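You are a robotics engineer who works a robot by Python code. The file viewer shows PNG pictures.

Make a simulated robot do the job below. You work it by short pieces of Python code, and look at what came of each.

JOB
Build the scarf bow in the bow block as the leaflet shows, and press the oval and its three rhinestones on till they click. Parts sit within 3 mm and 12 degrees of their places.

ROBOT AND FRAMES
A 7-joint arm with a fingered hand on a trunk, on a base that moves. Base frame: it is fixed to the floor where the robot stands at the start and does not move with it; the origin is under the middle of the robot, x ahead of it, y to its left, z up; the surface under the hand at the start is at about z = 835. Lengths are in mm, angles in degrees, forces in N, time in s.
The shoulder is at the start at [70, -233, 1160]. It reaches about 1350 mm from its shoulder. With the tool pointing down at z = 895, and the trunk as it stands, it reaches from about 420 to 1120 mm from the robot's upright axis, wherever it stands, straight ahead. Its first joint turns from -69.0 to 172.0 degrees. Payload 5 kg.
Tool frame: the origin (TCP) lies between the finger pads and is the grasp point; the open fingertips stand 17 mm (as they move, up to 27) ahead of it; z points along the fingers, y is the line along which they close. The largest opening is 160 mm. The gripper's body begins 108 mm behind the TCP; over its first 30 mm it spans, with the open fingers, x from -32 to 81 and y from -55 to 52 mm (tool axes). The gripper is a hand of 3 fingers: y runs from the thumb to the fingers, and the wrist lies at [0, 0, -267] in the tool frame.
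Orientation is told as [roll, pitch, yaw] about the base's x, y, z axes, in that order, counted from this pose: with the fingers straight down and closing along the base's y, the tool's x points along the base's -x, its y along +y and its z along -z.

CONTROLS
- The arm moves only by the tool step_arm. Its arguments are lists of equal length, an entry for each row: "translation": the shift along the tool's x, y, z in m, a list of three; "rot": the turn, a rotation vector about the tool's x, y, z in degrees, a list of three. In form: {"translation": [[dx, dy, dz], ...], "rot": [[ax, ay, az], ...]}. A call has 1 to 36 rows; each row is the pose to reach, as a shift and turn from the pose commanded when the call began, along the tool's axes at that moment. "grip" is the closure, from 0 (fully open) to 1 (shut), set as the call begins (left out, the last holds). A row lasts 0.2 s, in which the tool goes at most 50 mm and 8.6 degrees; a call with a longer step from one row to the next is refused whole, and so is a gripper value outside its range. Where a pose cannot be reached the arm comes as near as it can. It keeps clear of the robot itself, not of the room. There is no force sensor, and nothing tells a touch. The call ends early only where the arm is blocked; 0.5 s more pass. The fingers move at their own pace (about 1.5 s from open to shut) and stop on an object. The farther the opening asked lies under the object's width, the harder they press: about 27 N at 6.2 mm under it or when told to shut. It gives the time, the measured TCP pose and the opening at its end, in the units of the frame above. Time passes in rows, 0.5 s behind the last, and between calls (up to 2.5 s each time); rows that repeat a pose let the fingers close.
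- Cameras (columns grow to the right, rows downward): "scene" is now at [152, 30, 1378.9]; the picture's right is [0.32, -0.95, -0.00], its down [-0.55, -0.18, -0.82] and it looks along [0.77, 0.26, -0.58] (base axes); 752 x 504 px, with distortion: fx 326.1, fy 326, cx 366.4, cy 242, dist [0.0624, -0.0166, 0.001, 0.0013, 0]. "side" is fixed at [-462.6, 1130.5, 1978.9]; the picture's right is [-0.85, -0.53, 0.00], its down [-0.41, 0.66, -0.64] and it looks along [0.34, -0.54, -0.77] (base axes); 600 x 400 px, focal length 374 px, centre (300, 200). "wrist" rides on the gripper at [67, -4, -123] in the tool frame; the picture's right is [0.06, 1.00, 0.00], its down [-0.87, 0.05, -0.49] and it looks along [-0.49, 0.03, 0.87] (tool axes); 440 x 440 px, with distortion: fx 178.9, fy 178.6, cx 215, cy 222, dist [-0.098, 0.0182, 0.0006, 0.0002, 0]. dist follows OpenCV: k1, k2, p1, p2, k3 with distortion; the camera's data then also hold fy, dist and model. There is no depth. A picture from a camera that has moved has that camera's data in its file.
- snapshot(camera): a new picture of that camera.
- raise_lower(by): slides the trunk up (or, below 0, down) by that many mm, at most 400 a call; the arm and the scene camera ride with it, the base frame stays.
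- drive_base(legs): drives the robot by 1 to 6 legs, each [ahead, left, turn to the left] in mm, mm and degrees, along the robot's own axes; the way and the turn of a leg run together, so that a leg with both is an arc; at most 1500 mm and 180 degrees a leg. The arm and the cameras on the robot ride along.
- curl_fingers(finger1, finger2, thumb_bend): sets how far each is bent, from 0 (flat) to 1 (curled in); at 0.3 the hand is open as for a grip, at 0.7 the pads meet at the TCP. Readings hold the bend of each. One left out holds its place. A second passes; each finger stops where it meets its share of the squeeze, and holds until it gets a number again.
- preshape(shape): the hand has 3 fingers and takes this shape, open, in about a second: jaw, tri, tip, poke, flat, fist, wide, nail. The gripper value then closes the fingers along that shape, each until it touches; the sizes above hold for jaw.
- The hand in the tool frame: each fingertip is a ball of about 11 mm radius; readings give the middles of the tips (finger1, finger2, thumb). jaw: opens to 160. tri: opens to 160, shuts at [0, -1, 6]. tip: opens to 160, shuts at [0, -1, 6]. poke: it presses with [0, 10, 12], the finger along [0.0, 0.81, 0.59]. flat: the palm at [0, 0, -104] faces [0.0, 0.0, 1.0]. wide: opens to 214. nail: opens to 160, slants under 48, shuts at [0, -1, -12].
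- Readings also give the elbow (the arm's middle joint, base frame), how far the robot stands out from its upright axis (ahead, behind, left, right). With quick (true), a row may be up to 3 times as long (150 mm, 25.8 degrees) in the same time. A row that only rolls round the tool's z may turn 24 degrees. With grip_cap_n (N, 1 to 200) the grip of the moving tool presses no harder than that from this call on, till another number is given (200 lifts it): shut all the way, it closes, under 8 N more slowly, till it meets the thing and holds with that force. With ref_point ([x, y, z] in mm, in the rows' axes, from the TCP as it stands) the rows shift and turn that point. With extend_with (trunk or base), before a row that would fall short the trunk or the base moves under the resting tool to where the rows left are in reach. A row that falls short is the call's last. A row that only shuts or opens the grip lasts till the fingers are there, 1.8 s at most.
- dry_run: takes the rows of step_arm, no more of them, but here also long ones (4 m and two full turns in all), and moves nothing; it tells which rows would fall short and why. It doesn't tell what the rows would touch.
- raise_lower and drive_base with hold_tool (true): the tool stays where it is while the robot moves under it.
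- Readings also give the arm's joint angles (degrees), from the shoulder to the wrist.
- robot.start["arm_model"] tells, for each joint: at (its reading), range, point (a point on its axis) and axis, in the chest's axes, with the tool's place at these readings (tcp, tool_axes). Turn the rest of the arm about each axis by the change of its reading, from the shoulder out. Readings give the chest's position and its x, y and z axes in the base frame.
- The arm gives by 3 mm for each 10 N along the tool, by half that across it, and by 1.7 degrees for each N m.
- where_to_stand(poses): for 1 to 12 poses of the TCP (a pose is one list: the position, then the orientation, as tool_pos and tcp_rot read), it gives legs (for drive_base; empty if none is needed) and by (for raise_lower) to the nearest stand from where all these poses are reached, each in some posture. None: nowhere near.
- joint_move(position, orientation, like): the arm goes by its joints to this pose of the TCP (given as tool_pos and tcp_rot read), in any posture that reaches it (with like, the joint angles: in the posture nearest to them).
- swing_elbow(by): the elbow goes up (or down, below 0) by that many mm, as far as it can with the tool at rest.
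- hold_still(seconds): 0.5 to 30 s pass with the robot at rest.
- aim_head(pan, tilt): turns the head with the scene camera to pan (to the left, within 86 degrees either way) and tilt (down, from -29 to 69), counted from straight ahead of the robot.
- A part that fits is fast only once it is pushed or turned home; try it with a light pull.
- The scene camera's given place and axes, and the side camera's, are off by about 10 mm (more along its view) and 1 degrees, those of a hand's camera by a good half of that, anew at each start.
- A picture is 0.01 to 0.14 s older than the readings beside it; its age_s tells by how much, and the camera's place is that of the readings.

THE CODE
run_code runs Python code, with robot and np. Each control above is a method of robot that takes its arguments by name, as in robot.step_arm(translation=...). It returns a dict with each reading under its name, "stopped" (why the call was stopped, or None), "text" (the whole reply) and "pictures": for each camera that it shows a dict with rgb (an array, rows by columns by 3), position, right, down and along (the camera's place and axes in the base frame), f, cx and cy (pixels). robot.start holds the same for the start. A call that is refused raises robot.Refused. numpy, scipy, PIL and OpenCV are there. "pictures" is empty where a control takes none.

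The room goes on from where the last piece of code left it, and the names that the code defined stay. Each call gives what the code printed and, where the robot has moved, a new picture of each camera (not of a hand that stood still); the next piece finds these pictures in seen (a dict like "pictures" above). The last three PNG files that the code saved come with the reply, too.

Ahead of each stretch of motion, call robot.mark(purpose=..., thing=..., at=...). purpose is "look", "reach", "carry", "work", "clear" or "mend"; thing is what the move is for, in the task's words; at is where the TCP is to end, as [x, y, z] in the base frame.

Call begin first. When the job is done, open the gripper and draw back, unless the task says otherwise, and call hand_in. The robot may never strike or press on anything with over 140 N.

Request:
begin()

```text
The code runs in /workdir/runs/start0.
time_s: 0.0
tool_pos: [791.6, 116.3, 1082.7]
tcp_rot: [0.1, 0.2, 0.1]
opening: 159.8
shape: jaw
bend: [0.3, 0.3, 0.3]
fingertips: [[14.9, 89.4, 7.4], [-14.3, 90.9, 6.8], [-0.5, -92.0, 4.8]]
joint angles: [121.9, 5.4, -105.8, 80.2, -83.7, 33.1, 72.2]
elbow: [554.2, -249.8, 1447.6]
trunk travel left (down, up): [-550.0, 390.0]
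robot x, y, heading: [0.1, -1.0, -0.3]
stands out: [854.0, 280.0, 280.0, 339.0]
chest position: [6.4, -1.9, 1158.7]
chest axes: [[1.0, 0.0, -0.005], [0.0, 1.0, 0.0015], [0.005, -0.0015, 1.0]]
head pan, tilt: [18.6, 35.0]
at 0 s; pictures: scene, wrist, side
```

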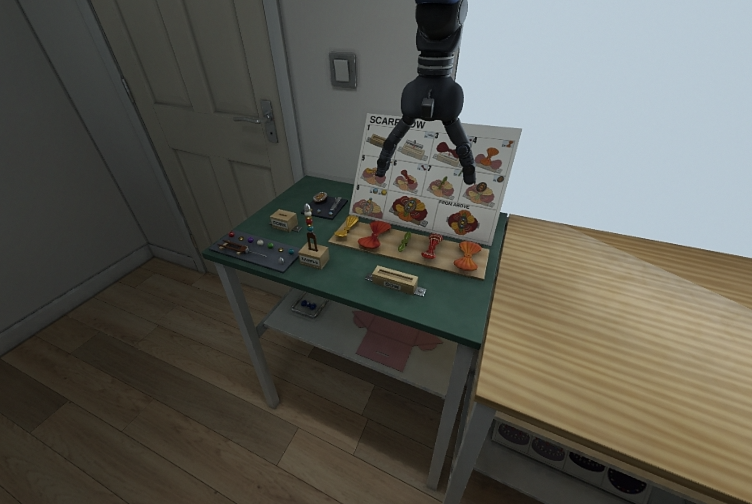

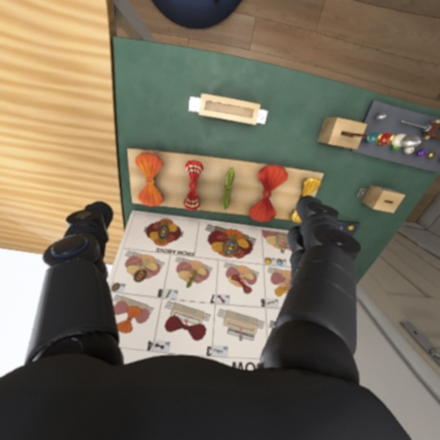

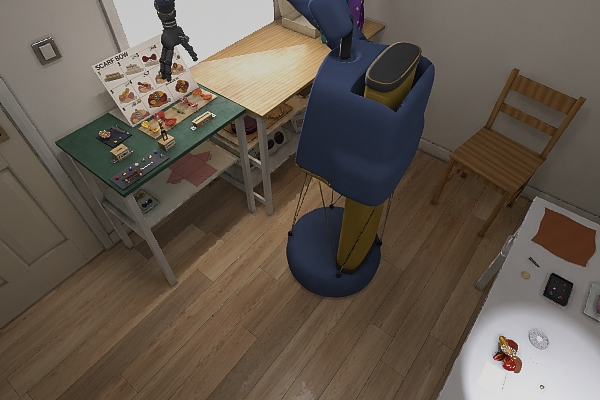

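```python
import numpy as np, cv2, json
from PIL import Image
print(robot.start.keys())
P=robot.start['pictures']
for k,v in P.items():
    print(k,{a:(b if a!='rgb' else b.shape) for a,b in v.items()})
print(robot.start['arm_model'])
def crop(img,x0,y0,x1,y1,s,name):
    im=Image.fromarray(img[y0:y1,x0:x1]).resize((int((x1-x0)*s),int((y1-y0)*s)),Image.LANCZOS); im.save(name)
crop(P['scene']['rgb'],330,100,540,260,6,'a.png')
crop(P['scene']['rgb'],190,170,510,330,4.5,'b.png')
crop(P['wrist']['rgb'],100,60,440,390,4,'c.png')
```

```text
dict_keys(['stopped', 'text', 'time_s', 'tool_pos', 'tcp_rot', 'opening', 'shape', 'bend', 'fingertips', 'joint angles', 'elbow', 'trunk travel left (down, up)', 'robot x, y, heading', 'stands out', 'chest position', 'chest axes', 'head pan, tilt', 'pictures', 'arm_model'])
scene {'position': array([ 152. ,   30. , 1378.9]), 'right': array([ 0.3193, -0.9477, -0.003 ]), 'down': array([-0.5478, -0.182 , -0.8166]), 'along': array([ 0.7733,  0.2623, -0.5772]), 'f': 326.1, 'cx': 366.4, 'cy': 242.0, 'fy': 326.0, 'dist': array([ 0.0624, -0.0166,  0.001 ,  0.0013,  0.    ]), 'model': 'radial', 'age_s': 0.016, 'rgb': (504, 752, 3)}
wrist {'position': array([ 725.2,  110.7, 1203.9]), 'right': array([-0.062 ,  0.9981,  0.0026]), 'down': array([0.869 , 0.0526, 0.4921]), 'along': array([ 0.491 ,  0.0327, -0.8706]), 'f': 178.9, 'cx': 215.0, 'cy': 222.0, 'fy': 178.6, 'dist': array([-0.098 ,  0.0182,  0.0006,  0.0002,  0.    ]), 'model': 'radial', 'age_s': 0.028, 'rgb': (440, 440, 3)}
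side {'position': array([-462.6, 1130.5, 1978.9]), 'right': array([-0.8494, -0.5278,  0.    ]), 'down': array([-0.4071,  0.655 , -0.6366]), 'along': array([ 0.336 , -0.5407, -0.7712]), 'f': 374.0, 'cx': 300.0, 'cy': 200.0, 'age_s': 0.042, 'rgb': (400, 600, 3)}
{'at': [121.93, 5.42, -105.84, 80.19, -83.68, 33.15, 72.16], 'range': [[-66.0, 170.0], [-23.0, 147.0], [-147.0, 147.0], [2.0, 144.0], [-84.0, 84.0], [-115.0, 115.0], [-172.0, 172.0]], 'point': [[64.2, -143.6, 1.1], [64.2, -231.5, 1.2], [206.1, -247.3, 90.7], [545.6, -248.0, 292.4], [729.3, 135.8, 274.8], [779.0, 119.9, 196.4], [779.5, 119.7, 141.4]], 'axis': [[0.0, -1.0, 0.0015], [0.5331, -0.0013, -0.846], [0.8422, -0.0936, 0.5309], [-0.4911, 0.273, 0.8272], [0.7921, -0.2553, 0.5545], [0.3064, 0.9519, 0.0007], [0.009, -0.0021, -1.0]], 'slides': [False, False, False, False, False, False, False], 'tcp': [781.4, 119.3, -70.3], 'tool_axes': [[-1.0, -0.0001, -0.009], [-0.0001, 1.0, -0.0021], [0.009, -0.0021, -1.0]]}
at 0 s; pictures: a.png, b.png, c.png
```

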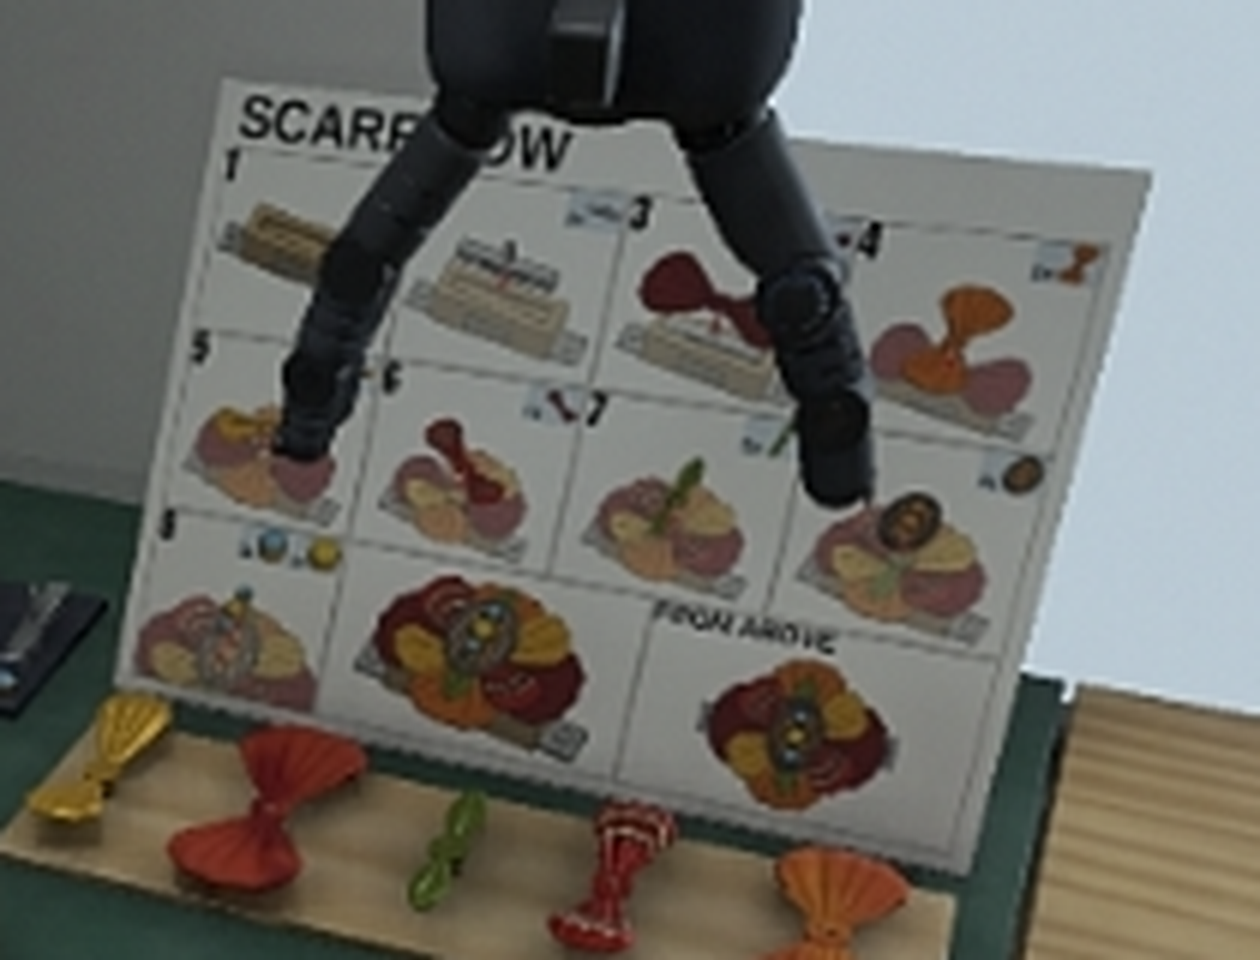

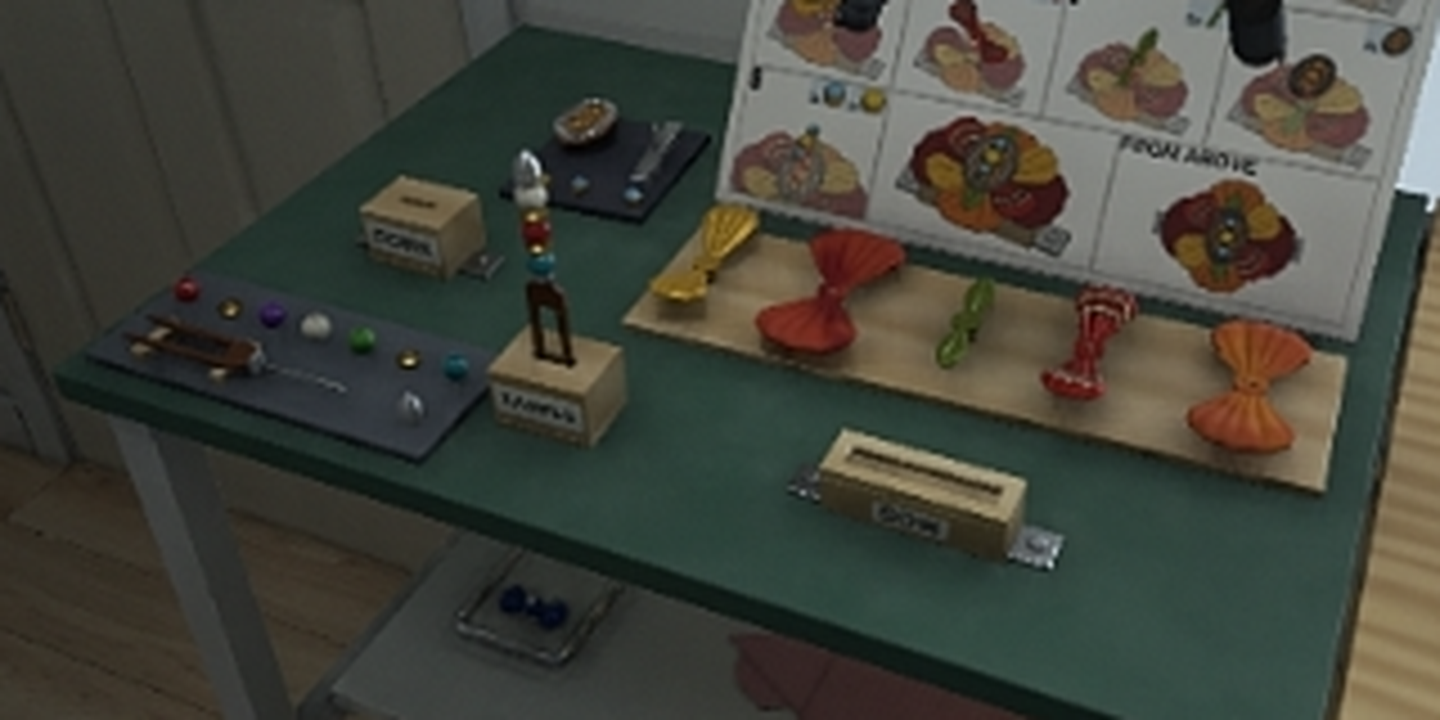

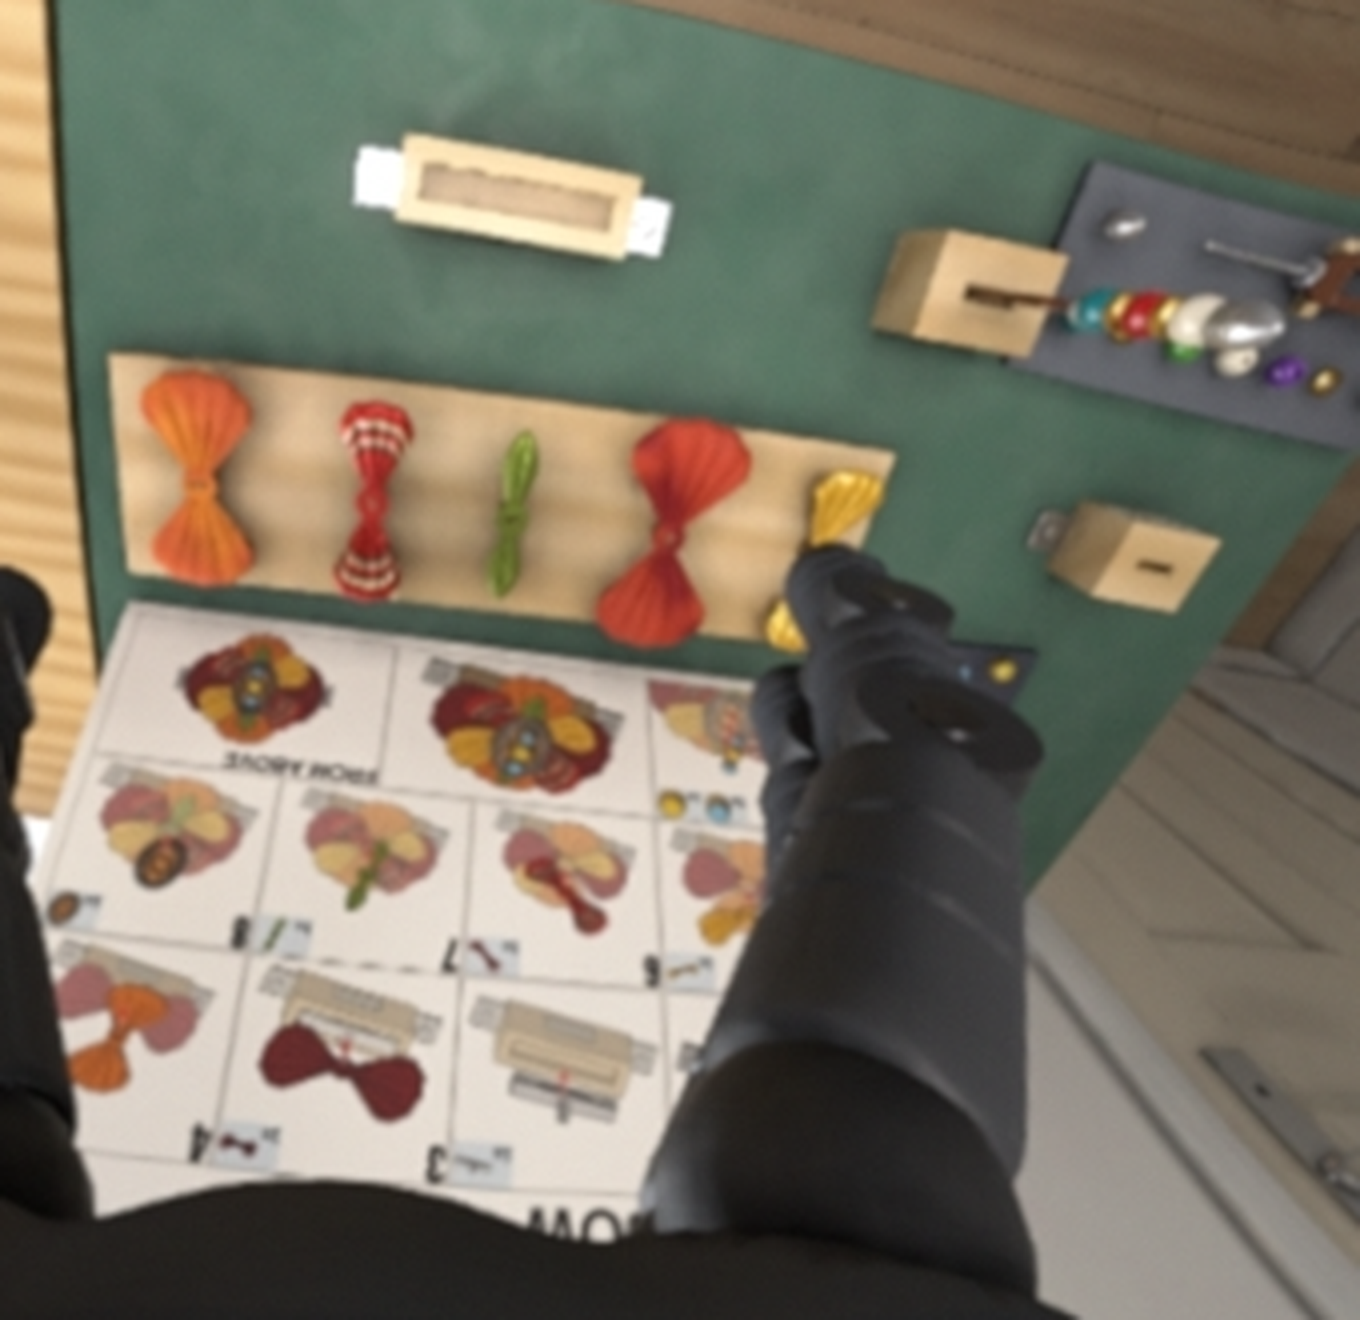

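```python
from scipy.spatial.transform import Rotation as Rot
def camR(c): return np.array([c['right'],c['down'],c['along']])
def camK(c): return np.array([[c['f'],0,c['cx']],[0,c.get('fy',c['f']),c['cy']],[0,0,1.]])
def camD(c): return np.array(c.get('dist',np.zeros(5)),float)
def proj(c,X):
    X=np.asarray(X,float); sh=X.shape[:-1]
    Y=(X.reshape(-1,3)-c['position'])@camR(c).T
    x=Y[:,0]/Y[:,2]; y=Y[:,1]/Y[:,2]; k1,k2,p1,p2,k3=camD(c); r2=x*x+y*y
    f=1+k1*r2+k2*r2*r2+k3*r2**3
    xd=x*f+2*p1*x*y+p2*(r2+2*x*x); yd=y*f+p1*(r2+2*y*y)+2*p2*x*y
    K=camK(c)
    return np.stack([K[0,0]*xd+K[0,2],K[1,1]*yd+K[1,2]],-1).reshape(sh+(2,))
def ray(c,uv):
    uv=np.asarray(uv,float).reshape(-1,1,2)
    n=cv2.undistortPointsIter(uv,camK(c),camD(c),None,None,(cv2.TERM_CRITERIA_COUNT|cv2.TERM_CRITERIA_EPS,100,1e-9)).reshape(-1,2)
    d=np.c_[n,np.ones(len(n))]@camR(c)
    return d/np.linalg.norm(d,axis=1,keepdims=True)
def onz(c,uv,z):
    d=ray(c,uv); t=(z-c['position'][2])/d[:,2]
    return np.squeeze(c['position']+d*t[:,None])
def tri(obs):
    A=np.zeros((3,3)); b=np.zeros(3)
    for c,uv in obs:
        d=ray(c,uv)[0]; M=np.eye(3)-np.outer(d,d); A+=M; b+=M@c['position']
    X=np.linalg.solve(A,b)
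    return X,[np.round(proj(c,X)-uv,1) for c,uv in obs]
def avg(cam,n=8):
    L=[robot.snapshot(camera=cam)['pictures'][cam] for _ in range(n)]
    c=dict(L[-1]); c['rgb']=np.clip(np.mean([l['rgb'].astype(float) for l in L],0)+.5,0,255).astype(np.uint8); c['f32']=np.mean([l['rgb'].astype(np.float32) for l in L],0)
    return c
def ortho(c,x0,x1,y0,y1,z,s,name=None,grid=50,gain=1.0):
    # top view: up = +x, left = +y
    xs=x1-(np.arange(int((x1-x0)*s))+.5)/s; ys=y1-(np.arange(int((y1-y0)*s))+.5)/s
    X=np.stack(np.broadcast_arrays(xs[:,None],ys[None,:],z),-1)
    uv=proj(c,X).astype(np.float32)
    im=cv2.remap(c['rgb'],uv[...,0],uv[...,1],cv2.INTER_CUBIC)
    im=np.clip(im*gain,0,255).astype(np.uint8)
    if grid:
        for x in np.arange(np.ceil(x0/grid)*grid,x1,grid):
            r=int((x1-x)*s); cv2.line(im,(0,r),(12,r),(255,255,0),1); cv2.putText(im,'%d'%x,(14,r+4),0,0.45,(255,255,0),1)
            for y in np.arange(np.ceil(y0/grid)*grid,y1,grid):
                cv2.drawMarker(im,(int((y1-y)*s),r),(0,255,255),cv2.MARKER_CROSS,7,1)
        for y in np.arange(np.ceil(y0/grid)*grid,y1,grid):
            q=int((y1-y)*s); cv2.line(im,(q,0),(q,12),(255,255,0),1); cv2.putText(im,'%d'%y,(q-14,26),0,0.45,(255,255,0),1)
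    if name: Image.fromarray(im).save(name)
    return im
import time
t=time.time()
S0=avg('scene'); W0=avg('wrist'); D0=avg('side')
print(time.time()-t, robot.snapshot(camera='side')['text'])
ortho(S0,600,1100,-100,750,835,1.7,'a.png',gain=1.6)
ortho(W0,600,1100,-100,750,835,1.7,'b.png')
ortho(D0,600,1100,-100,750,835,1.7,'c.png',gain=1.3)
```

```text
13.788757562637329 taken
at 0 s; pictures: a.png, b.png, c.png
```

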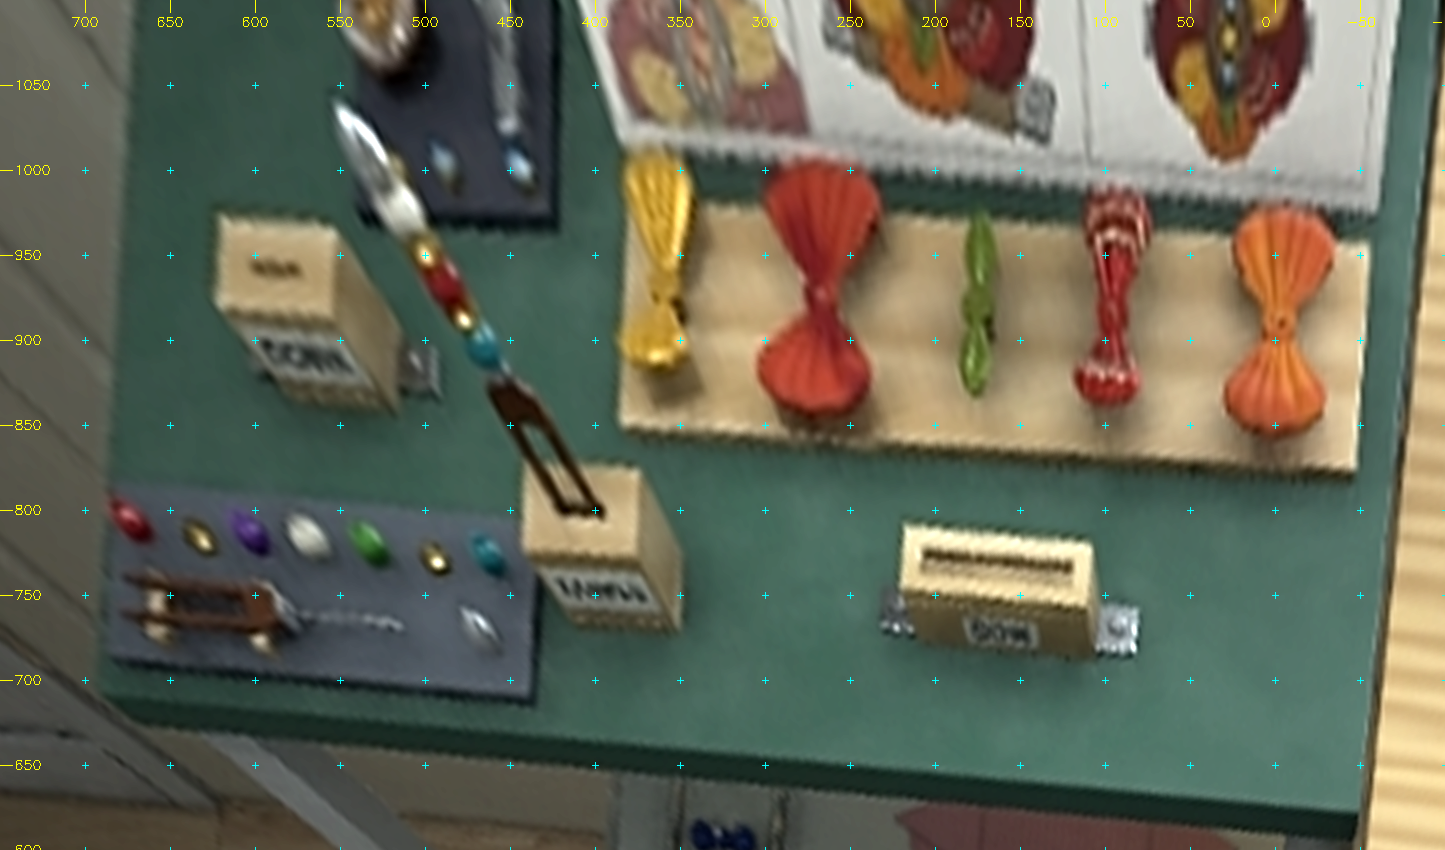

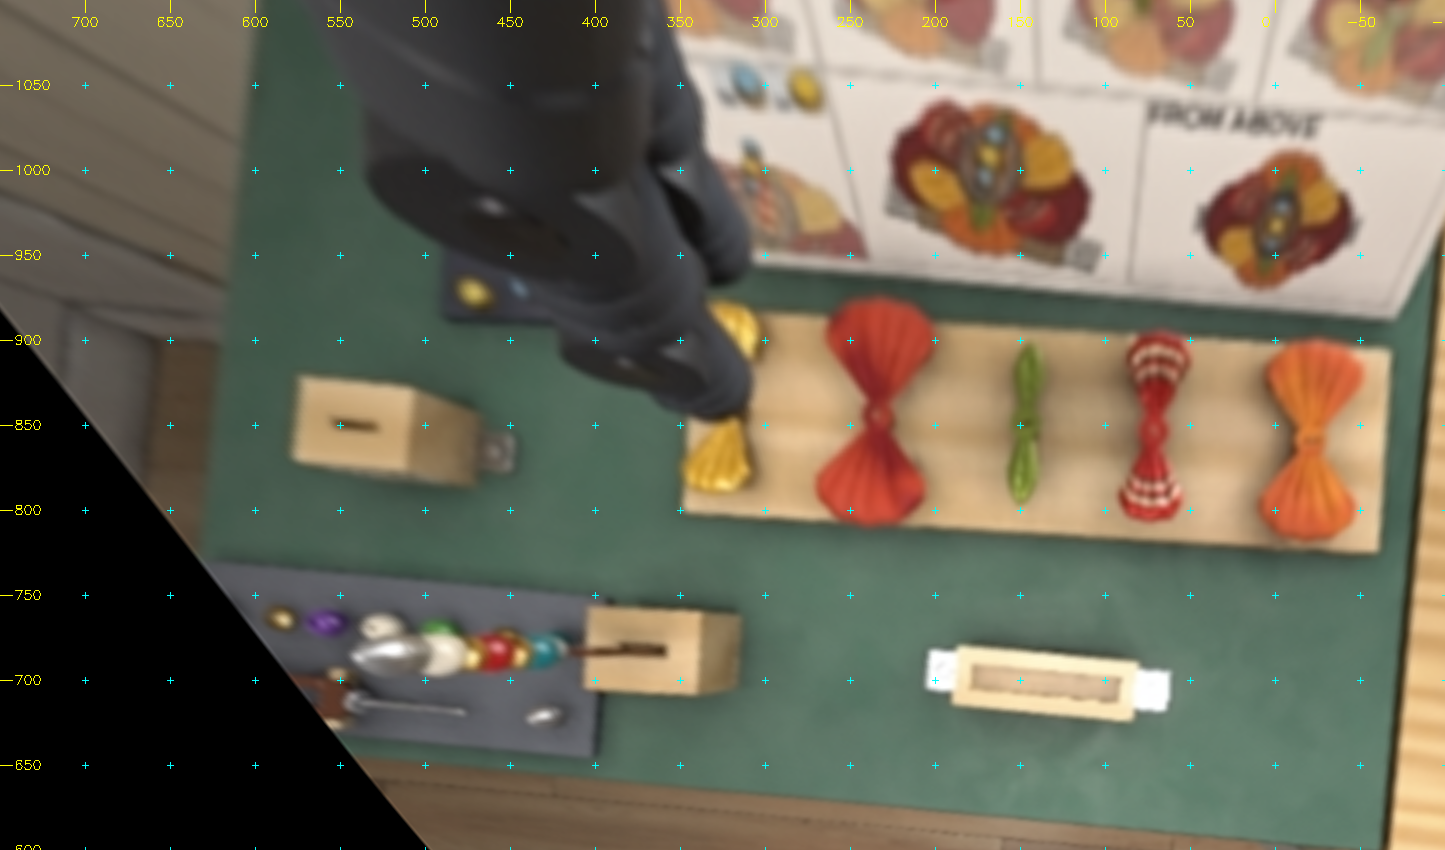

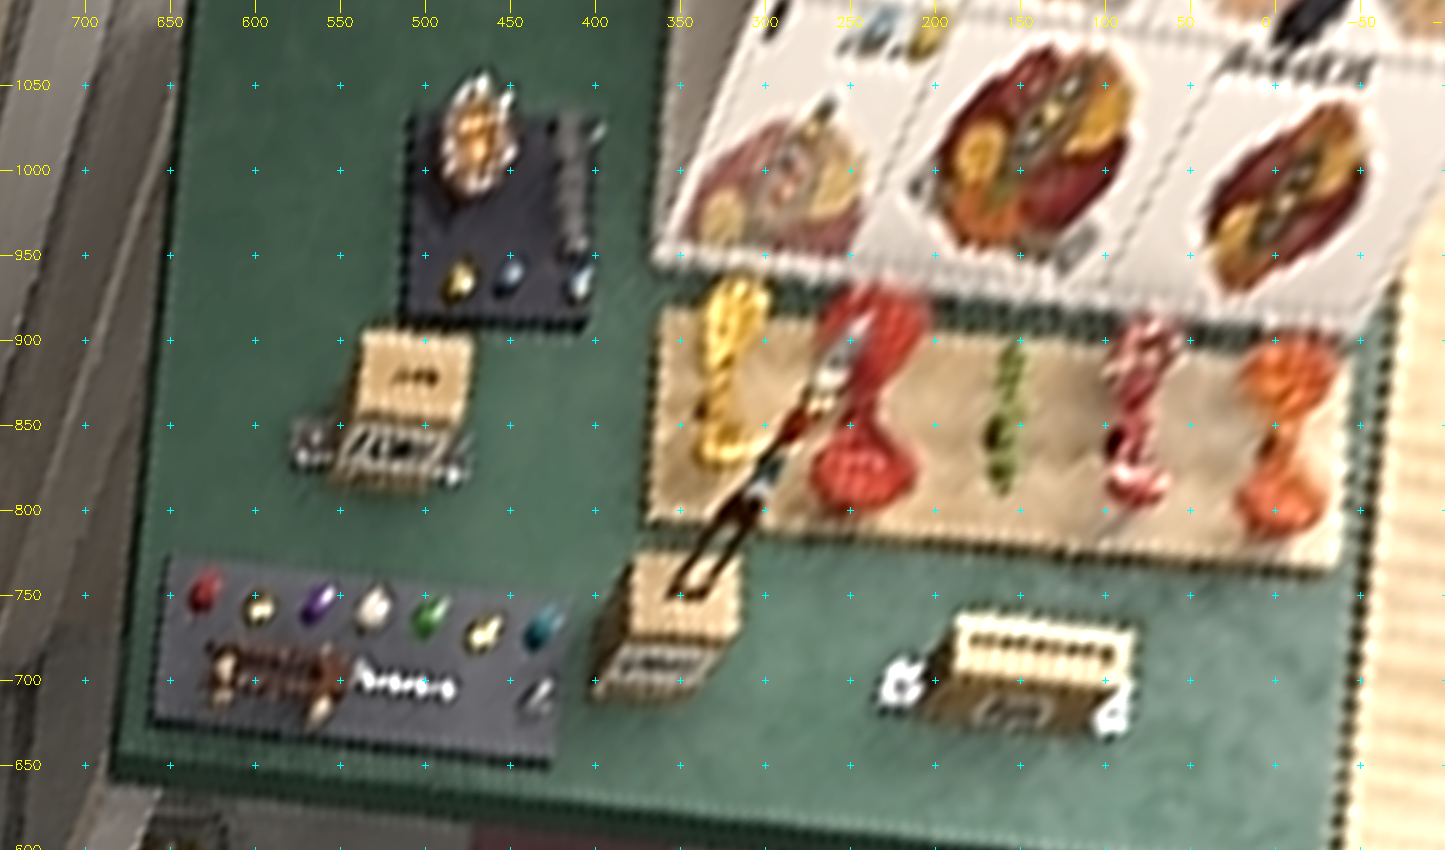

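```python
def cropg(img,x0,y0,x1,y1,s,name=None,step=10,gain=1.0,marks=None,interp=cv2.INTER_CUBIC):
    if isinstance(img,dict): img=img['rgb']
    im=cv2.resize(img[y0:y1,x0:x1],None,fx=s,fy=s,interpolation=interp)
    im=np.clip(255*(im/255.)**(1/gain),0,255).astype(np.uint8)
    if step:
        for x in range(int(np.ceil(x0/step)*step),x1,step):
            q=int((x-x0+.5)*s); cv2.line(im,(q,0),(q,8),(255,255,0),1); cv2.putText(im,str(x),(q-12,20),0,0.4,(255,255,0),1)
            for y in range(int(np.ceil(y0/step)*step),y1,step):
                cv2.circle(im,(q,int((y-y0+.5)*s)),1,(0,255,255),-1)
        for y in range(int(np.ceil(y0/step)*step),y1,step):
            q=int((y-y0+.5)*s); cv2.line(im,(0,q),(8,q),(255,255,0),1); cv2.putText(im,str(y),(10,q+4),0,0.4,(255,255,0),1)
    if marks is not None:
        for m in np.reshape(marks,(-1,2)):
            cv2.drawMarker(im,(int(round((m[0]-x0+.5)*s)),int(round((m[1]-y0+.5)*s))),(255,0,255),cv2.MARKER_CROSS,9,1)
    if name: Image.fromarray(im).save(name)
    return im
cropg(S0,195,100,535,360,4.5,'a.png',20,1.4)
cropg(D0,45,20,265,205,7,'b.png',20,1.2)
cropg(D0,470,320,560,400,10,'c.png',20,1.0)
```

```text
at 0 s; pictures: a.png, b.png, c.png
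```

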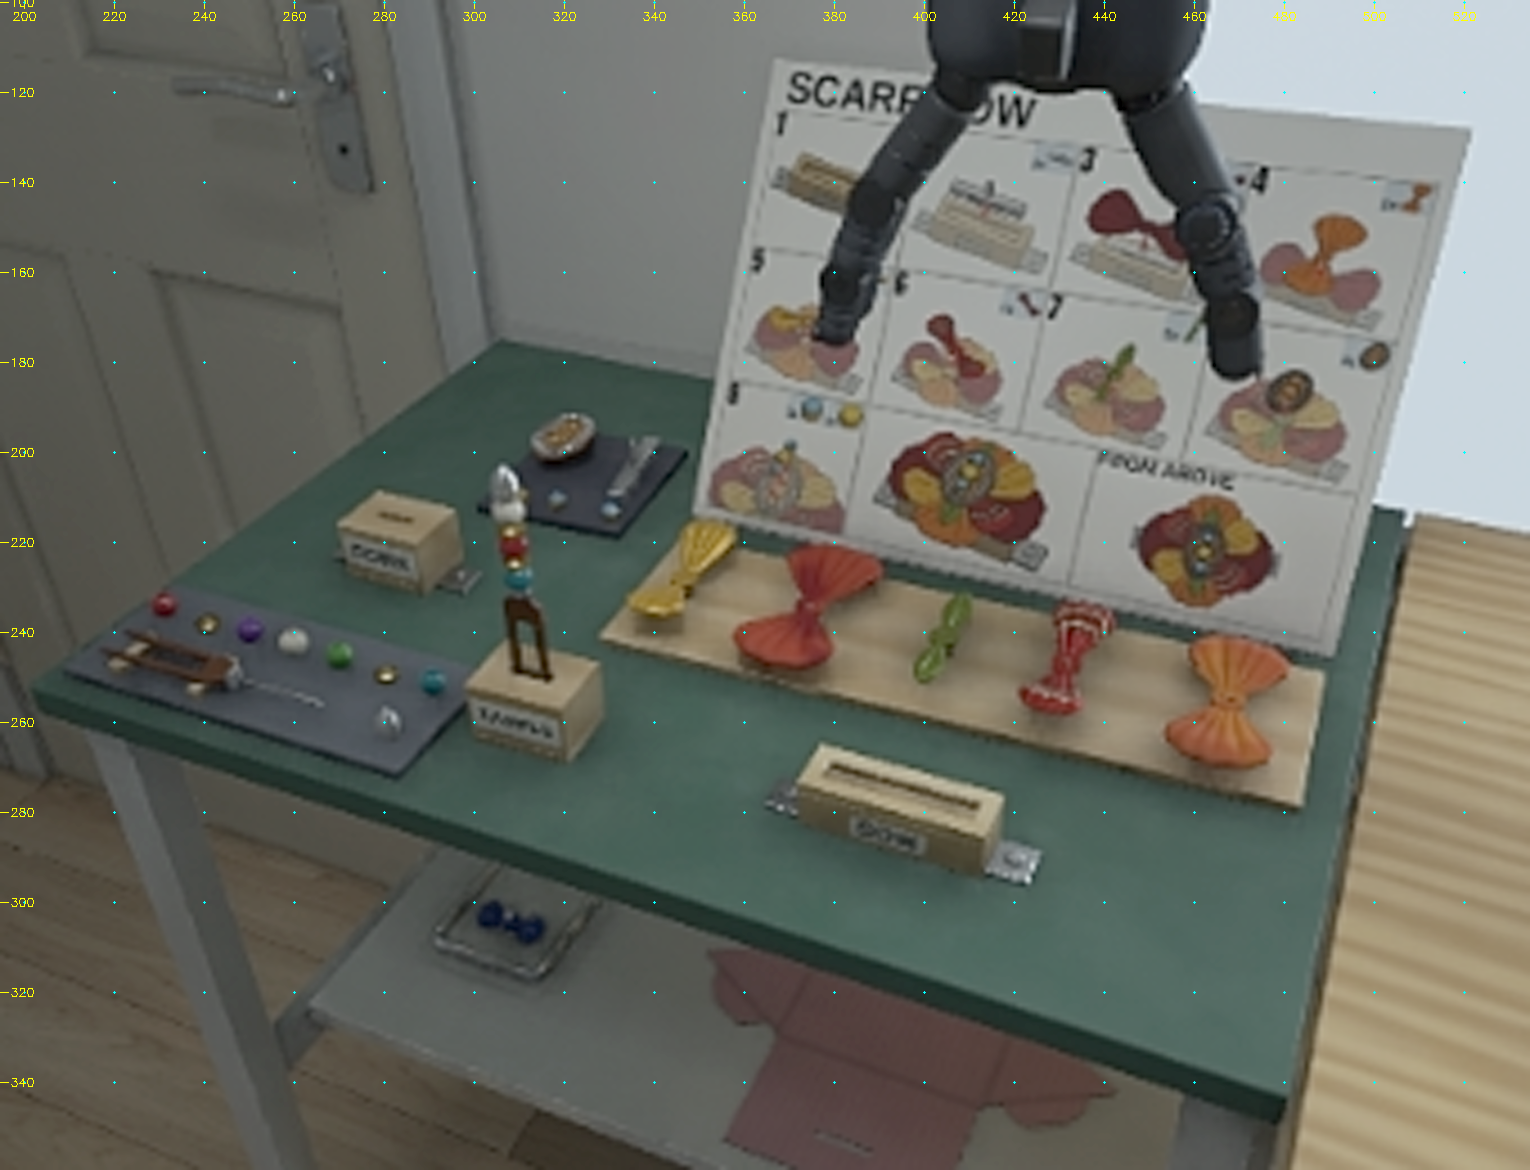

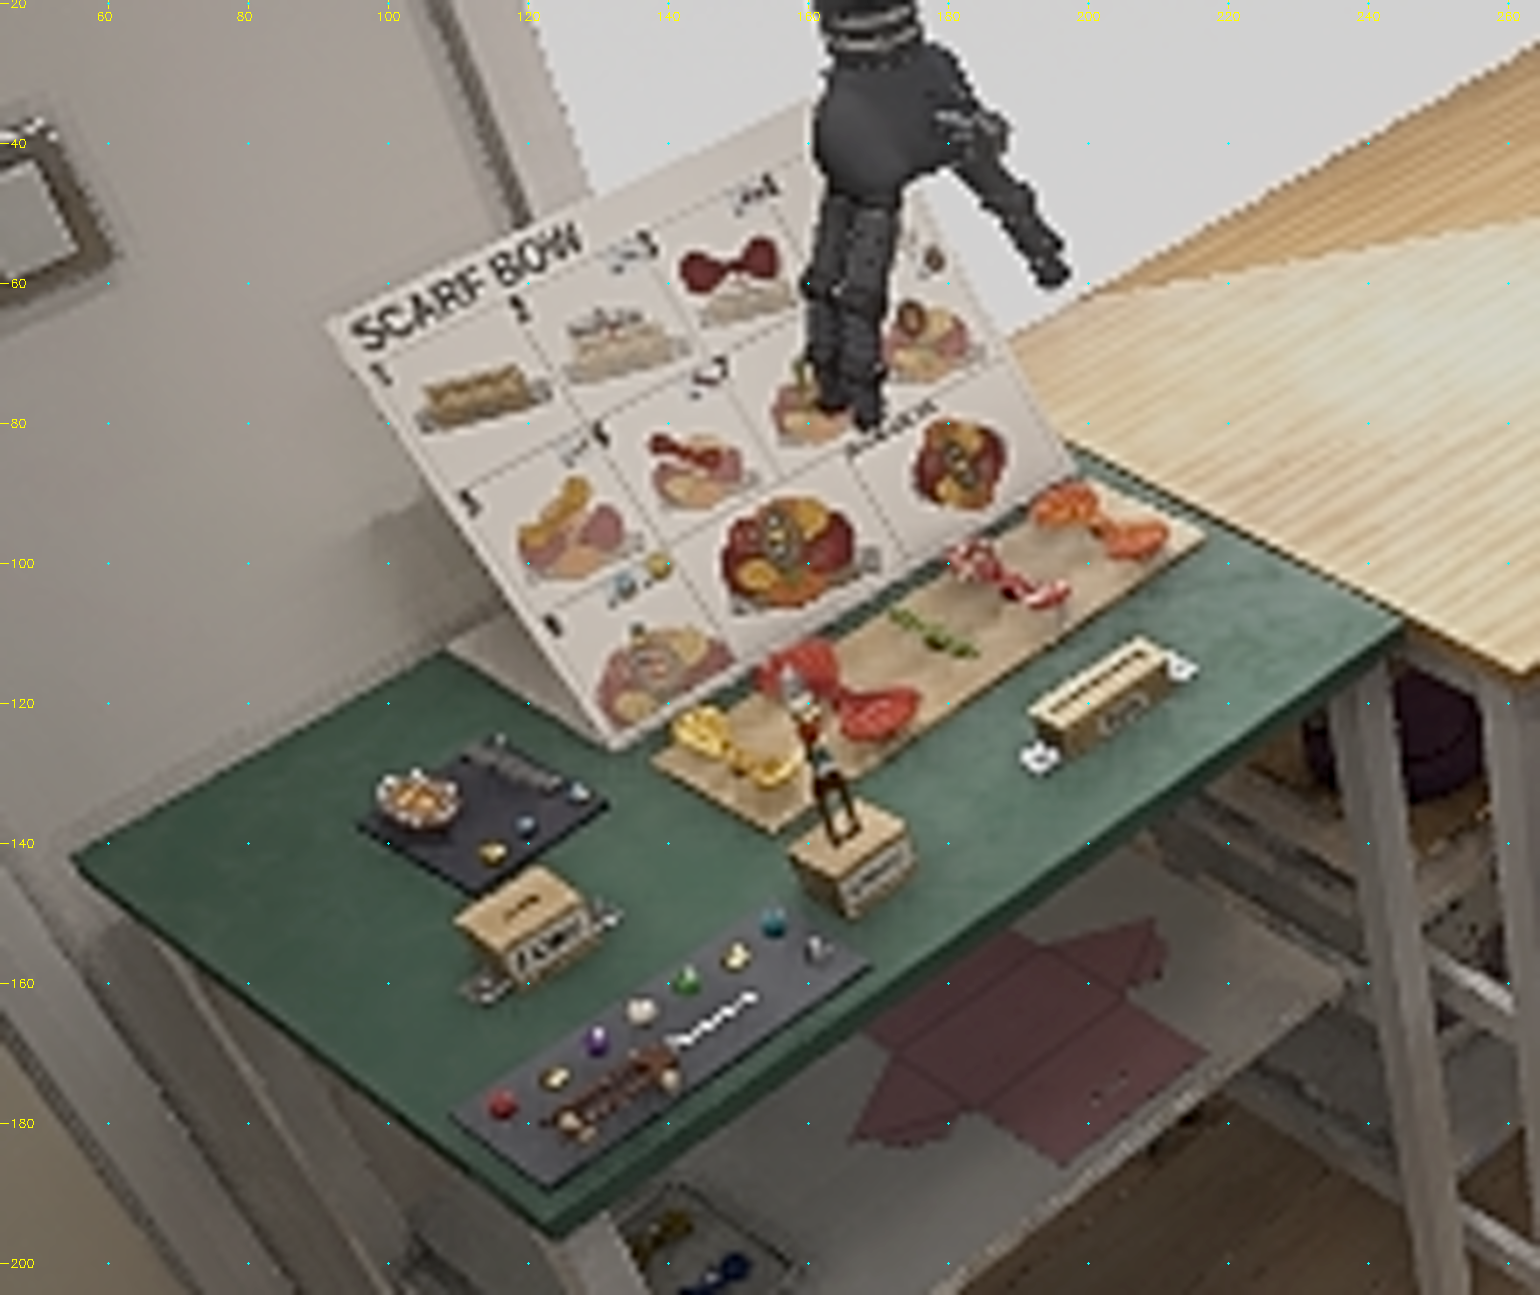

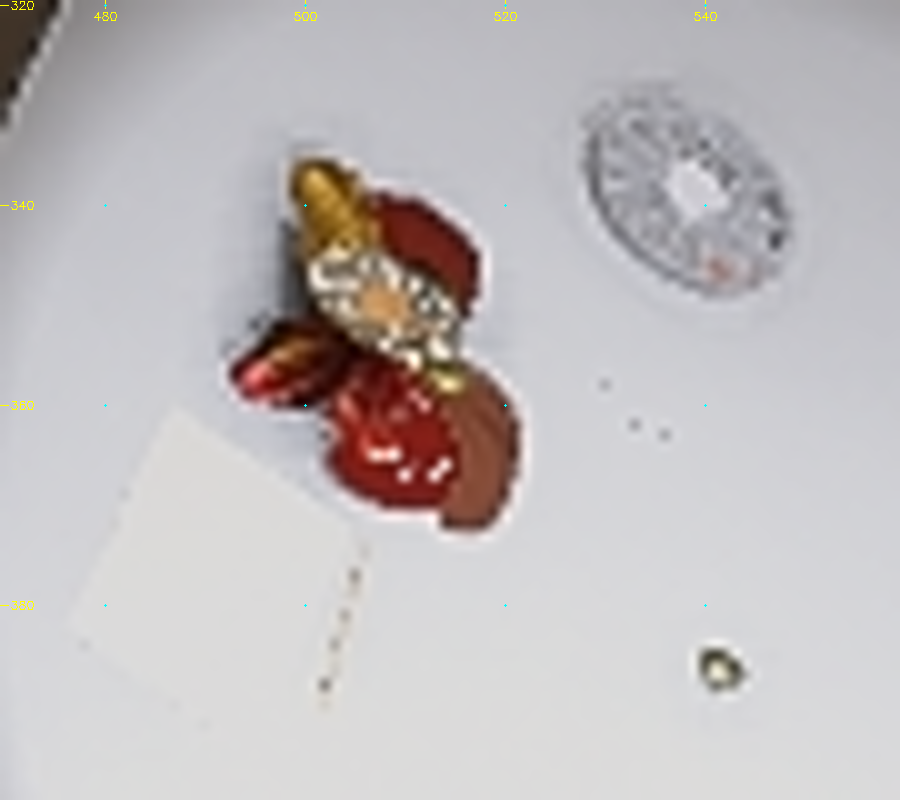

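```python
from scipy.optimize import least_squares
def adj(c,p):
    # p: 3 shift (cam axes, mm), 3 rot (cam axes, deg)
    R=camR(c); d=dict(c); d['position']=c['position']+R.T@np.asarray(p[:3])
    R2=(R.T@Rot.from_rotvec(np.radians(p[3:6])).as_matrix()).T
    d['right'],d['down'],d['along']=R2; return d
obs0={
'lTL':{'S':(366.3,112.4),'D':(90.6,64.5)},
'lBL':{'S':(348.5,214.6),'D':(131.9,126.6)},
'lBR':{'S':(491.4,245.1),'D':(198.8,87.1),'W':(132,210)},
'pin':{'S':(306.3,202.6),'D':(157.4,114.9)},
'tFL':{'S':(202.3,251.9),'D':(123.8,193.8)},
'tBL':{'S':(306.3,174.8),'D':(54.8,142.1)},
'tFR':{'S':(480,344),'D':(244.5,108.4),'W':(113,36)},
'bFL':{'S':(327.8,241.1),'D':(155.2,138.2),'W':(323.25,173)},
'bFR':{'S':(483.4,278.2),'D':(216.5,96.2),'W':(126.75,148)},
'bBR':{'S':(488.9,249.1),'W':(131.75,202.5)},
'kFL':{'S':(371.4,274.0),'D':(193.5,122.8),'W':(260,103.7)},
'kBL':{'S':(376.9,264.8),'D':(191.6,120.9),'W':(255.5,124.3)},
'kBR':{'S':(417.3,275.6),'D':(207.4,110.7),'W':(198.2,113.7)},
'yel':{'D':(114.9,141.2),'W':(350.2,227.2)},
'blu1':{'S':(318.4,210.2),'D':(119.7,137.5),'W':(340.7,227.2)},
'blu2':{'S':(330.2,212.8),'D':(127.2,132.6)},
'oval':{'S':(319.7,196.3),'D':(104.2,133.6)},
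}
C0={'S':S0,'D':D0,'W':W0}
names=list(obs0); X0=np.array([tri([(C0[k],np.array(v)) for k,v in obs0[n].items()])[0] for n in names])
def res(p):
    cs={k:adj(C0[k],p[6*i:6*i+6]) for i,k in enumerate('SDW')}
    X=p[18:].reshape(-1,3); r=[]
    for n,x in zip(names,X):
        for k,v in obs0[n].items(): r+=list((proj(cs[k],x)-v)/0.6)
    r+=list(p[:18]/np.array([7,7,12,.7,.7,.7]*2+[4,4,6,.4,.4,.4]))
    for n in ('tFL','tBL','tFR','lBL','lBR'): r.append((X[names.index(n)][2]-835)/3)
    return np.array(r)
sol=least_squares(res,np.r_[np.zeros(18),X0.ravel()],loss='soft_l1')
print(np.round(sol.x[:18].reshape(3,6),2),sol.cost)
for n,x,x0 in zip(names,sol.x[18:].reshape(-1,3),X0): print(n,np.round(x),np.round(x0))
cal0=sol.x[:18].reshape(3,6)
poses=[[990,410,850,0,0,0],[1000,480,850,0,0,0],[925,475,850,0,0,0],[700,135,880,0,0,90],[700,135,880,0,0,-90],[700,135,880,0,0,0],[845,-20,850,0,0,0],[850,320,850,0,0,0]]
r=robot.where_to_stand(poses=poses); print(r['text'])
```

```text
[[15.33  5.92 -1.97 -1.55 -0.42  0.55]
 [-0.93 -2.63  1.25  0.52  0.36 -0.32]
 [ 3.81  1.06 -7.83 -0.15 -0.08  0.25]] 17.590929951952184
lTL [1095.  336. 1104.] [1082.  351. 1124.]
lBL [951. 350. 836.] [954. 366. 852.]
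lBR [913. -71. 837.] [903. -52. 858.]
pin [ 715.  353. 1007.] [ 716.  369. 1016.]
tFL [662. 656. 834.] [670. 673. 839.]
tBL [1170.  609.  835.] [1171.  624.  853.]
tFR [593. -60. 832.] [603. -50. 834.]
bFL [798. 352. 841.] [804. 360. 843.]
bFR [772. -57. 842.] [776. -43. 852.]
bBR [891. -65. 842.] [870. -44. 891.]
kFL [686. 190. 863.] [697. 200. 867.]
kBL [718. 186. 864.] [725. 194. 867.]
kBR [708.  87. 866.] [714.  96. 870.]
yel [924. 468. 849.] [933. 477. 832.]
blu1 [924. 440. 851.] [932. 450. 853.]
blu2 [922. 399. 851.] [926. 415. 864.]
oval [993. 466. 860.] [995. 481. 875.]
legs: [[225.0, 225.0, 0.0]]
by: 0.0
at 0 s; pictures: scene, wrist, side
```

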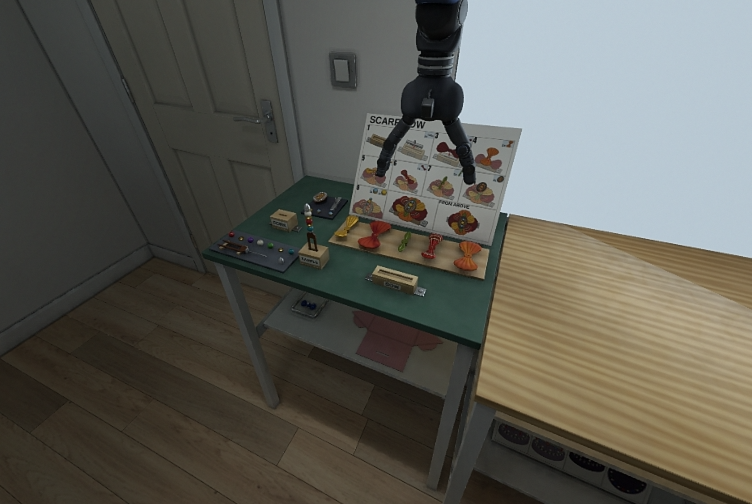

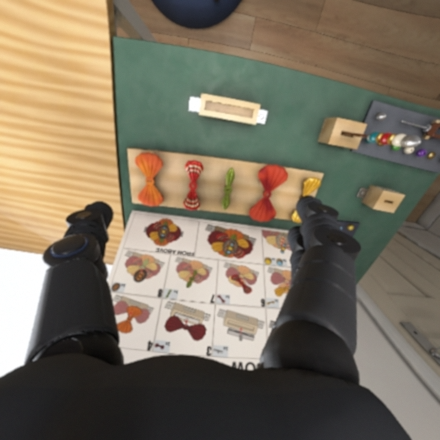

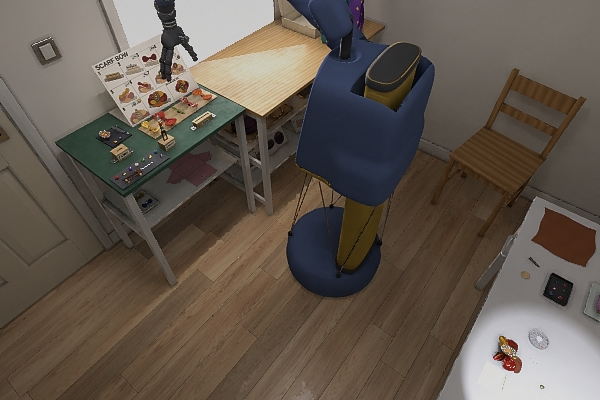

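```python
AM=robot.start['arm_model']
q_at=np.array(AM['at']); JR=np.array(AM['range']); JP=np.array(AM['point']); JA=np.array(AM['axis']); JA/=np.linalg.norm(JA,axis=1,keepdims=True)
T0R=np.array(AM['tool_axes']).T; T0p=np.array(AM['tcp'])
R_DOWN=np.diag([-1.,1,-1])
def rpy2R(rpy): return Rot.from_euler('xyz',rpy,degrees=True).as_matrix()@R_DOWN
def R2rpy(R): return Rot.from_matrix(R@R_DOWN.T).as_euler('xyz',degrees=True)
def fk(q):
    R=np.eye(3); t=np.zeros(3); pts=[]
    for i in range(7):
        pts.append(R@JP[i]+t)
        Ri=Rot.from_rotvec(JA[i]*np.radians(q[i]-q_at[i])).as_matrix()
        t=t+R@(JP[i]-Ri@JP[i]); R=R@Ri
    return R@T0p+t,R@T0R,np.array(pts)
def ik(p,R,q0,w=0.02):
    mid=JR.mean(1); half=(JR[:,1]-JR[:,0])/2
    def f(q):
        pp,RR,_=fk(q)
        return np.r_[pp-p,np.degrees(Rot.from_matrix(RR@R.T).as_rotvec())*5,((q-mid)/half)**3*w*20]
    s=least_squares(f,np.clip(q0,JR[:,0]+1,JR[:,1]-1),bounds=(JR[:,0],JR[:,1]),max_nfev=60)
    return s.x,np.linalg.norm(s.fun[:6])
test=[[990,400,850,0],[993,466,860,0],[700,137,880,-95],[700,137,880,85],[700,137,880,-5],[700,137,1000,-5],[835,-22,850,-5],[860,320,850,-5],[850,400,1060,0]]
for bx,by,dz in [(225,225,0),(250,150,-200),(225,200,-200),(200,300,-200),(250,150,-280)]:
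    print('stand',bx,by,dz)
    for tp in test:
        p=np.array(tp[:3])-np.array([bx+6,by,1159+dz])
        q,e=ik(p,rpy2R([0,0,tp[3]]),q_at); el=fk(q)[2][3]+[bx+6,by,1159+dz]
        print('  ',tp,np.round(q).astype(int),round(e,1),'elbow',np.round(el))
```

```text
stand 225 225 0
   [990, 400, 850, 0] [ 113    0 -118   87  -63   24   87] 0.0 elbow [ 819.   30. 1362.]
   [993, 466, 860, 0] [ 113   -7 -118   80  -64   28   87] 0.0 elbow [ 812.   93. 1359.]
   [700, 137, 880, -95] [ 97  43 -89 133 -84  16 172] 103.2 elbow [ 727. -363. 1217.]
   [700, 137, 880, 85] [ 119   31 -111  141  -67   11   23] 0.0 elbow [ 740. -262. 1391.]
   [700, 137, 880, -5] [ 123   29 -116  141  -63   11  113] 0.0 elbow [ 730. -251. 1422.]
   [700, 137, 1000, -5] [ 131   33 -106  140  -68   27  112] 0.0 elbow [ 671. -283. 1475.]
   [835, -22, 850, -5] [ 120   46 -123  126  -69   10   81] 0.0 elbow [ 663. -388. 1350.]
   [860, 320, 850, -5] [ 116   10 -116  111  -61   17  105] 0.0 elbow [ 805.  -67. 1392.]
   [850, 400, 1060, 0] [ 131    4 -109  103  -65   37  100] 0.0 elbow [ 726.  -13. 1522.]
stand 250 150 -200
   [990, 400, 850, 0] [ 127   -7 -114   80  -68   41   86] 0.0 elbow [ 772.   19. 1280.]
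   [993, 466, 860, 0] [ 127  -14 -115   70  -70   45   84] 0.0 elbow [ 759.   89. 1270.]
   [700, 137, 880, -95] [129  26 -97 122 -84  46 172] 123.7 elbow [ 727. -295. 1285.]
   [700, 137, 880, 85] [ 137   26 -100  135  -65   37   29] 0.0 elbow [ 677. -294. 1340.]
   [700, 137, 880, -5] [ 137   26 -100  135  -66   37  119] 0.0 elbow [ 678. -294. 1339.]
   [700, 137, 1000, -5] [ 149   27 -102  128  -67   51  111] 0.0 elbow [ 591. -301. 1403.]
   [835, -22, 850, -5] [ 139   38 -120  126  -70   32   89] 0.0 elbow [ 635. -401. 1300.]
   [860, 320, 850, -5] [ 130    5 -107  105  -66   35  107] 0.0 elbow [ 757.  -96. 1315.]
   [850, 400, 1060, 0] [ 149   -5 -113   87  -64   61   94] 0.0 elbow [6.150e+02 1.000e+00 1.432e+03]
stand 225 200 -200
   [990, 400, 850, 0] [ 127   -3 -116   81  -68   41   83] 0.0 elbow [ 752.   31. 1282.]
   [993, 466, 860, 0] [ 127  -10 -117   73  -69   44   82] 0.0 elbow [ 743.  100. 1275.]
   [700, 137, 880, -95] [129  33 -98 125 -84  43 172] 98.6 elbow [ 679. -304. 1268.]
   [700, 137, 880, 85] [ 138   31 -104  135  -67   37   21] 0.0 elbow [ 632. -291. 1329.]
   [700, 137, 880, -5] [ 139   31 -105  135  -66   37  111] 0.0 elbow [ 627. -289. 1335.]
   [700, 137, 1000, -5] [ 151   31 -107  127  -69   51  104] 0.0 elbow [ 546. -286. 1395.]
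   [835, -22, 850, -5] [ 140   41 -124  124  -72   32   81] 0.0 elbow [ 593. -377. 1290.]
   [860, 320, 850, -5] [ 133    9 -113  107  -62   36  104] 0.0 elbow [ 716.  -81. 1331.]
   [850, 400, 1060, 0] [ 148   -1 -114   89  -67   59   90] 0.0 elbow [ 602.   13. 1430.]
stand 200 300 -200
   [990, 400, 850, 0] [ 127    5 -119   86  -68   39   79] 0.0 elbow [ 726.   52. 1289.]
   [993, 466, 860, 0] [ 127   -1 -118   79  -69   42   79] 0.0 elbow [ 727.  115. 1285.]
   [700, 137, 880, -95] [ 133   44 -103  130  -84   39  172] 52.7 elbow [ 590. -295. 1248.]
   [700, 137, 880, 85] [ 144   40 -114  136  -70   37    8] 0.0 elbow [ 546. -269. 1316.]
   [700, 137, 880, -5] [ 144   40 -114  136  -70   37   98] 0.0 elbow [ 546. -270. 1316.]
   [700, 137, 1000, -5] [ 155   38 -116  128  -74   50   90] 0.0 elbow [ 476. -251. 1376.]
   [835, -22, 850, -5] [ 144   47 -131  119  -75   31   68] 0.0 elbow [ 527. -325. 1271.]
   [860, 320, 850, -5] [ 131   18 -113  110  -68   33   95] 0.0 elbow [ 691.  -74. 1306.]
   [850, 400, 1060, 0] [ 149    7 -119   94  -66   58   84] 0.0 elbow [ 569.   38. 1437.]
stand 250 150 -280
   [990, 400, 850, 0] [ 134   -8 -117   76  -67   50   84] 0.0 elbow [ 727.   34. 1251.]
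   [993, 466, 860, 0] [ 134  -16 -119   66  -70   55   81] 0.0 elbow [ 715.  107. 1234.]
   [700, 137, 880, -95] [ 141   23 -101  118  -84   54  172] 101.5 elbow [ 659. -270. 1289.]
   [700, 137, 880, 85] [ 145   27 -101  130  -65   47   24] 0.0 elbow [ 618. -301. 1305.]
   [700, 137, 880, -5] [ 145   27 -101  130  -66   47  114] 0.0 elbow [ 620. -301. 1303.]
   [700, 137, 1000, -5] [ 157   25 -105  121  -69   59  104] 0.0 elbow [ 532. -289. 1358.]
   [835, -22, 850, -5] [ 147   36 -122  123  -71   41   85] 0.0 elbow [ 590. -387. 1268.]
   [860, 320, 850, -5] [ 138    5 -109  102  -64   44  104] 0.0 elbow [ 705.  -93. 1291.]
   [850, 400, 1060, 0] [ 156   -8 -119   79  -65   72   87] 0.0 elbow [ 556.   32. 1378.]
at 0 s; pictures: none, as the robot has not moved
```

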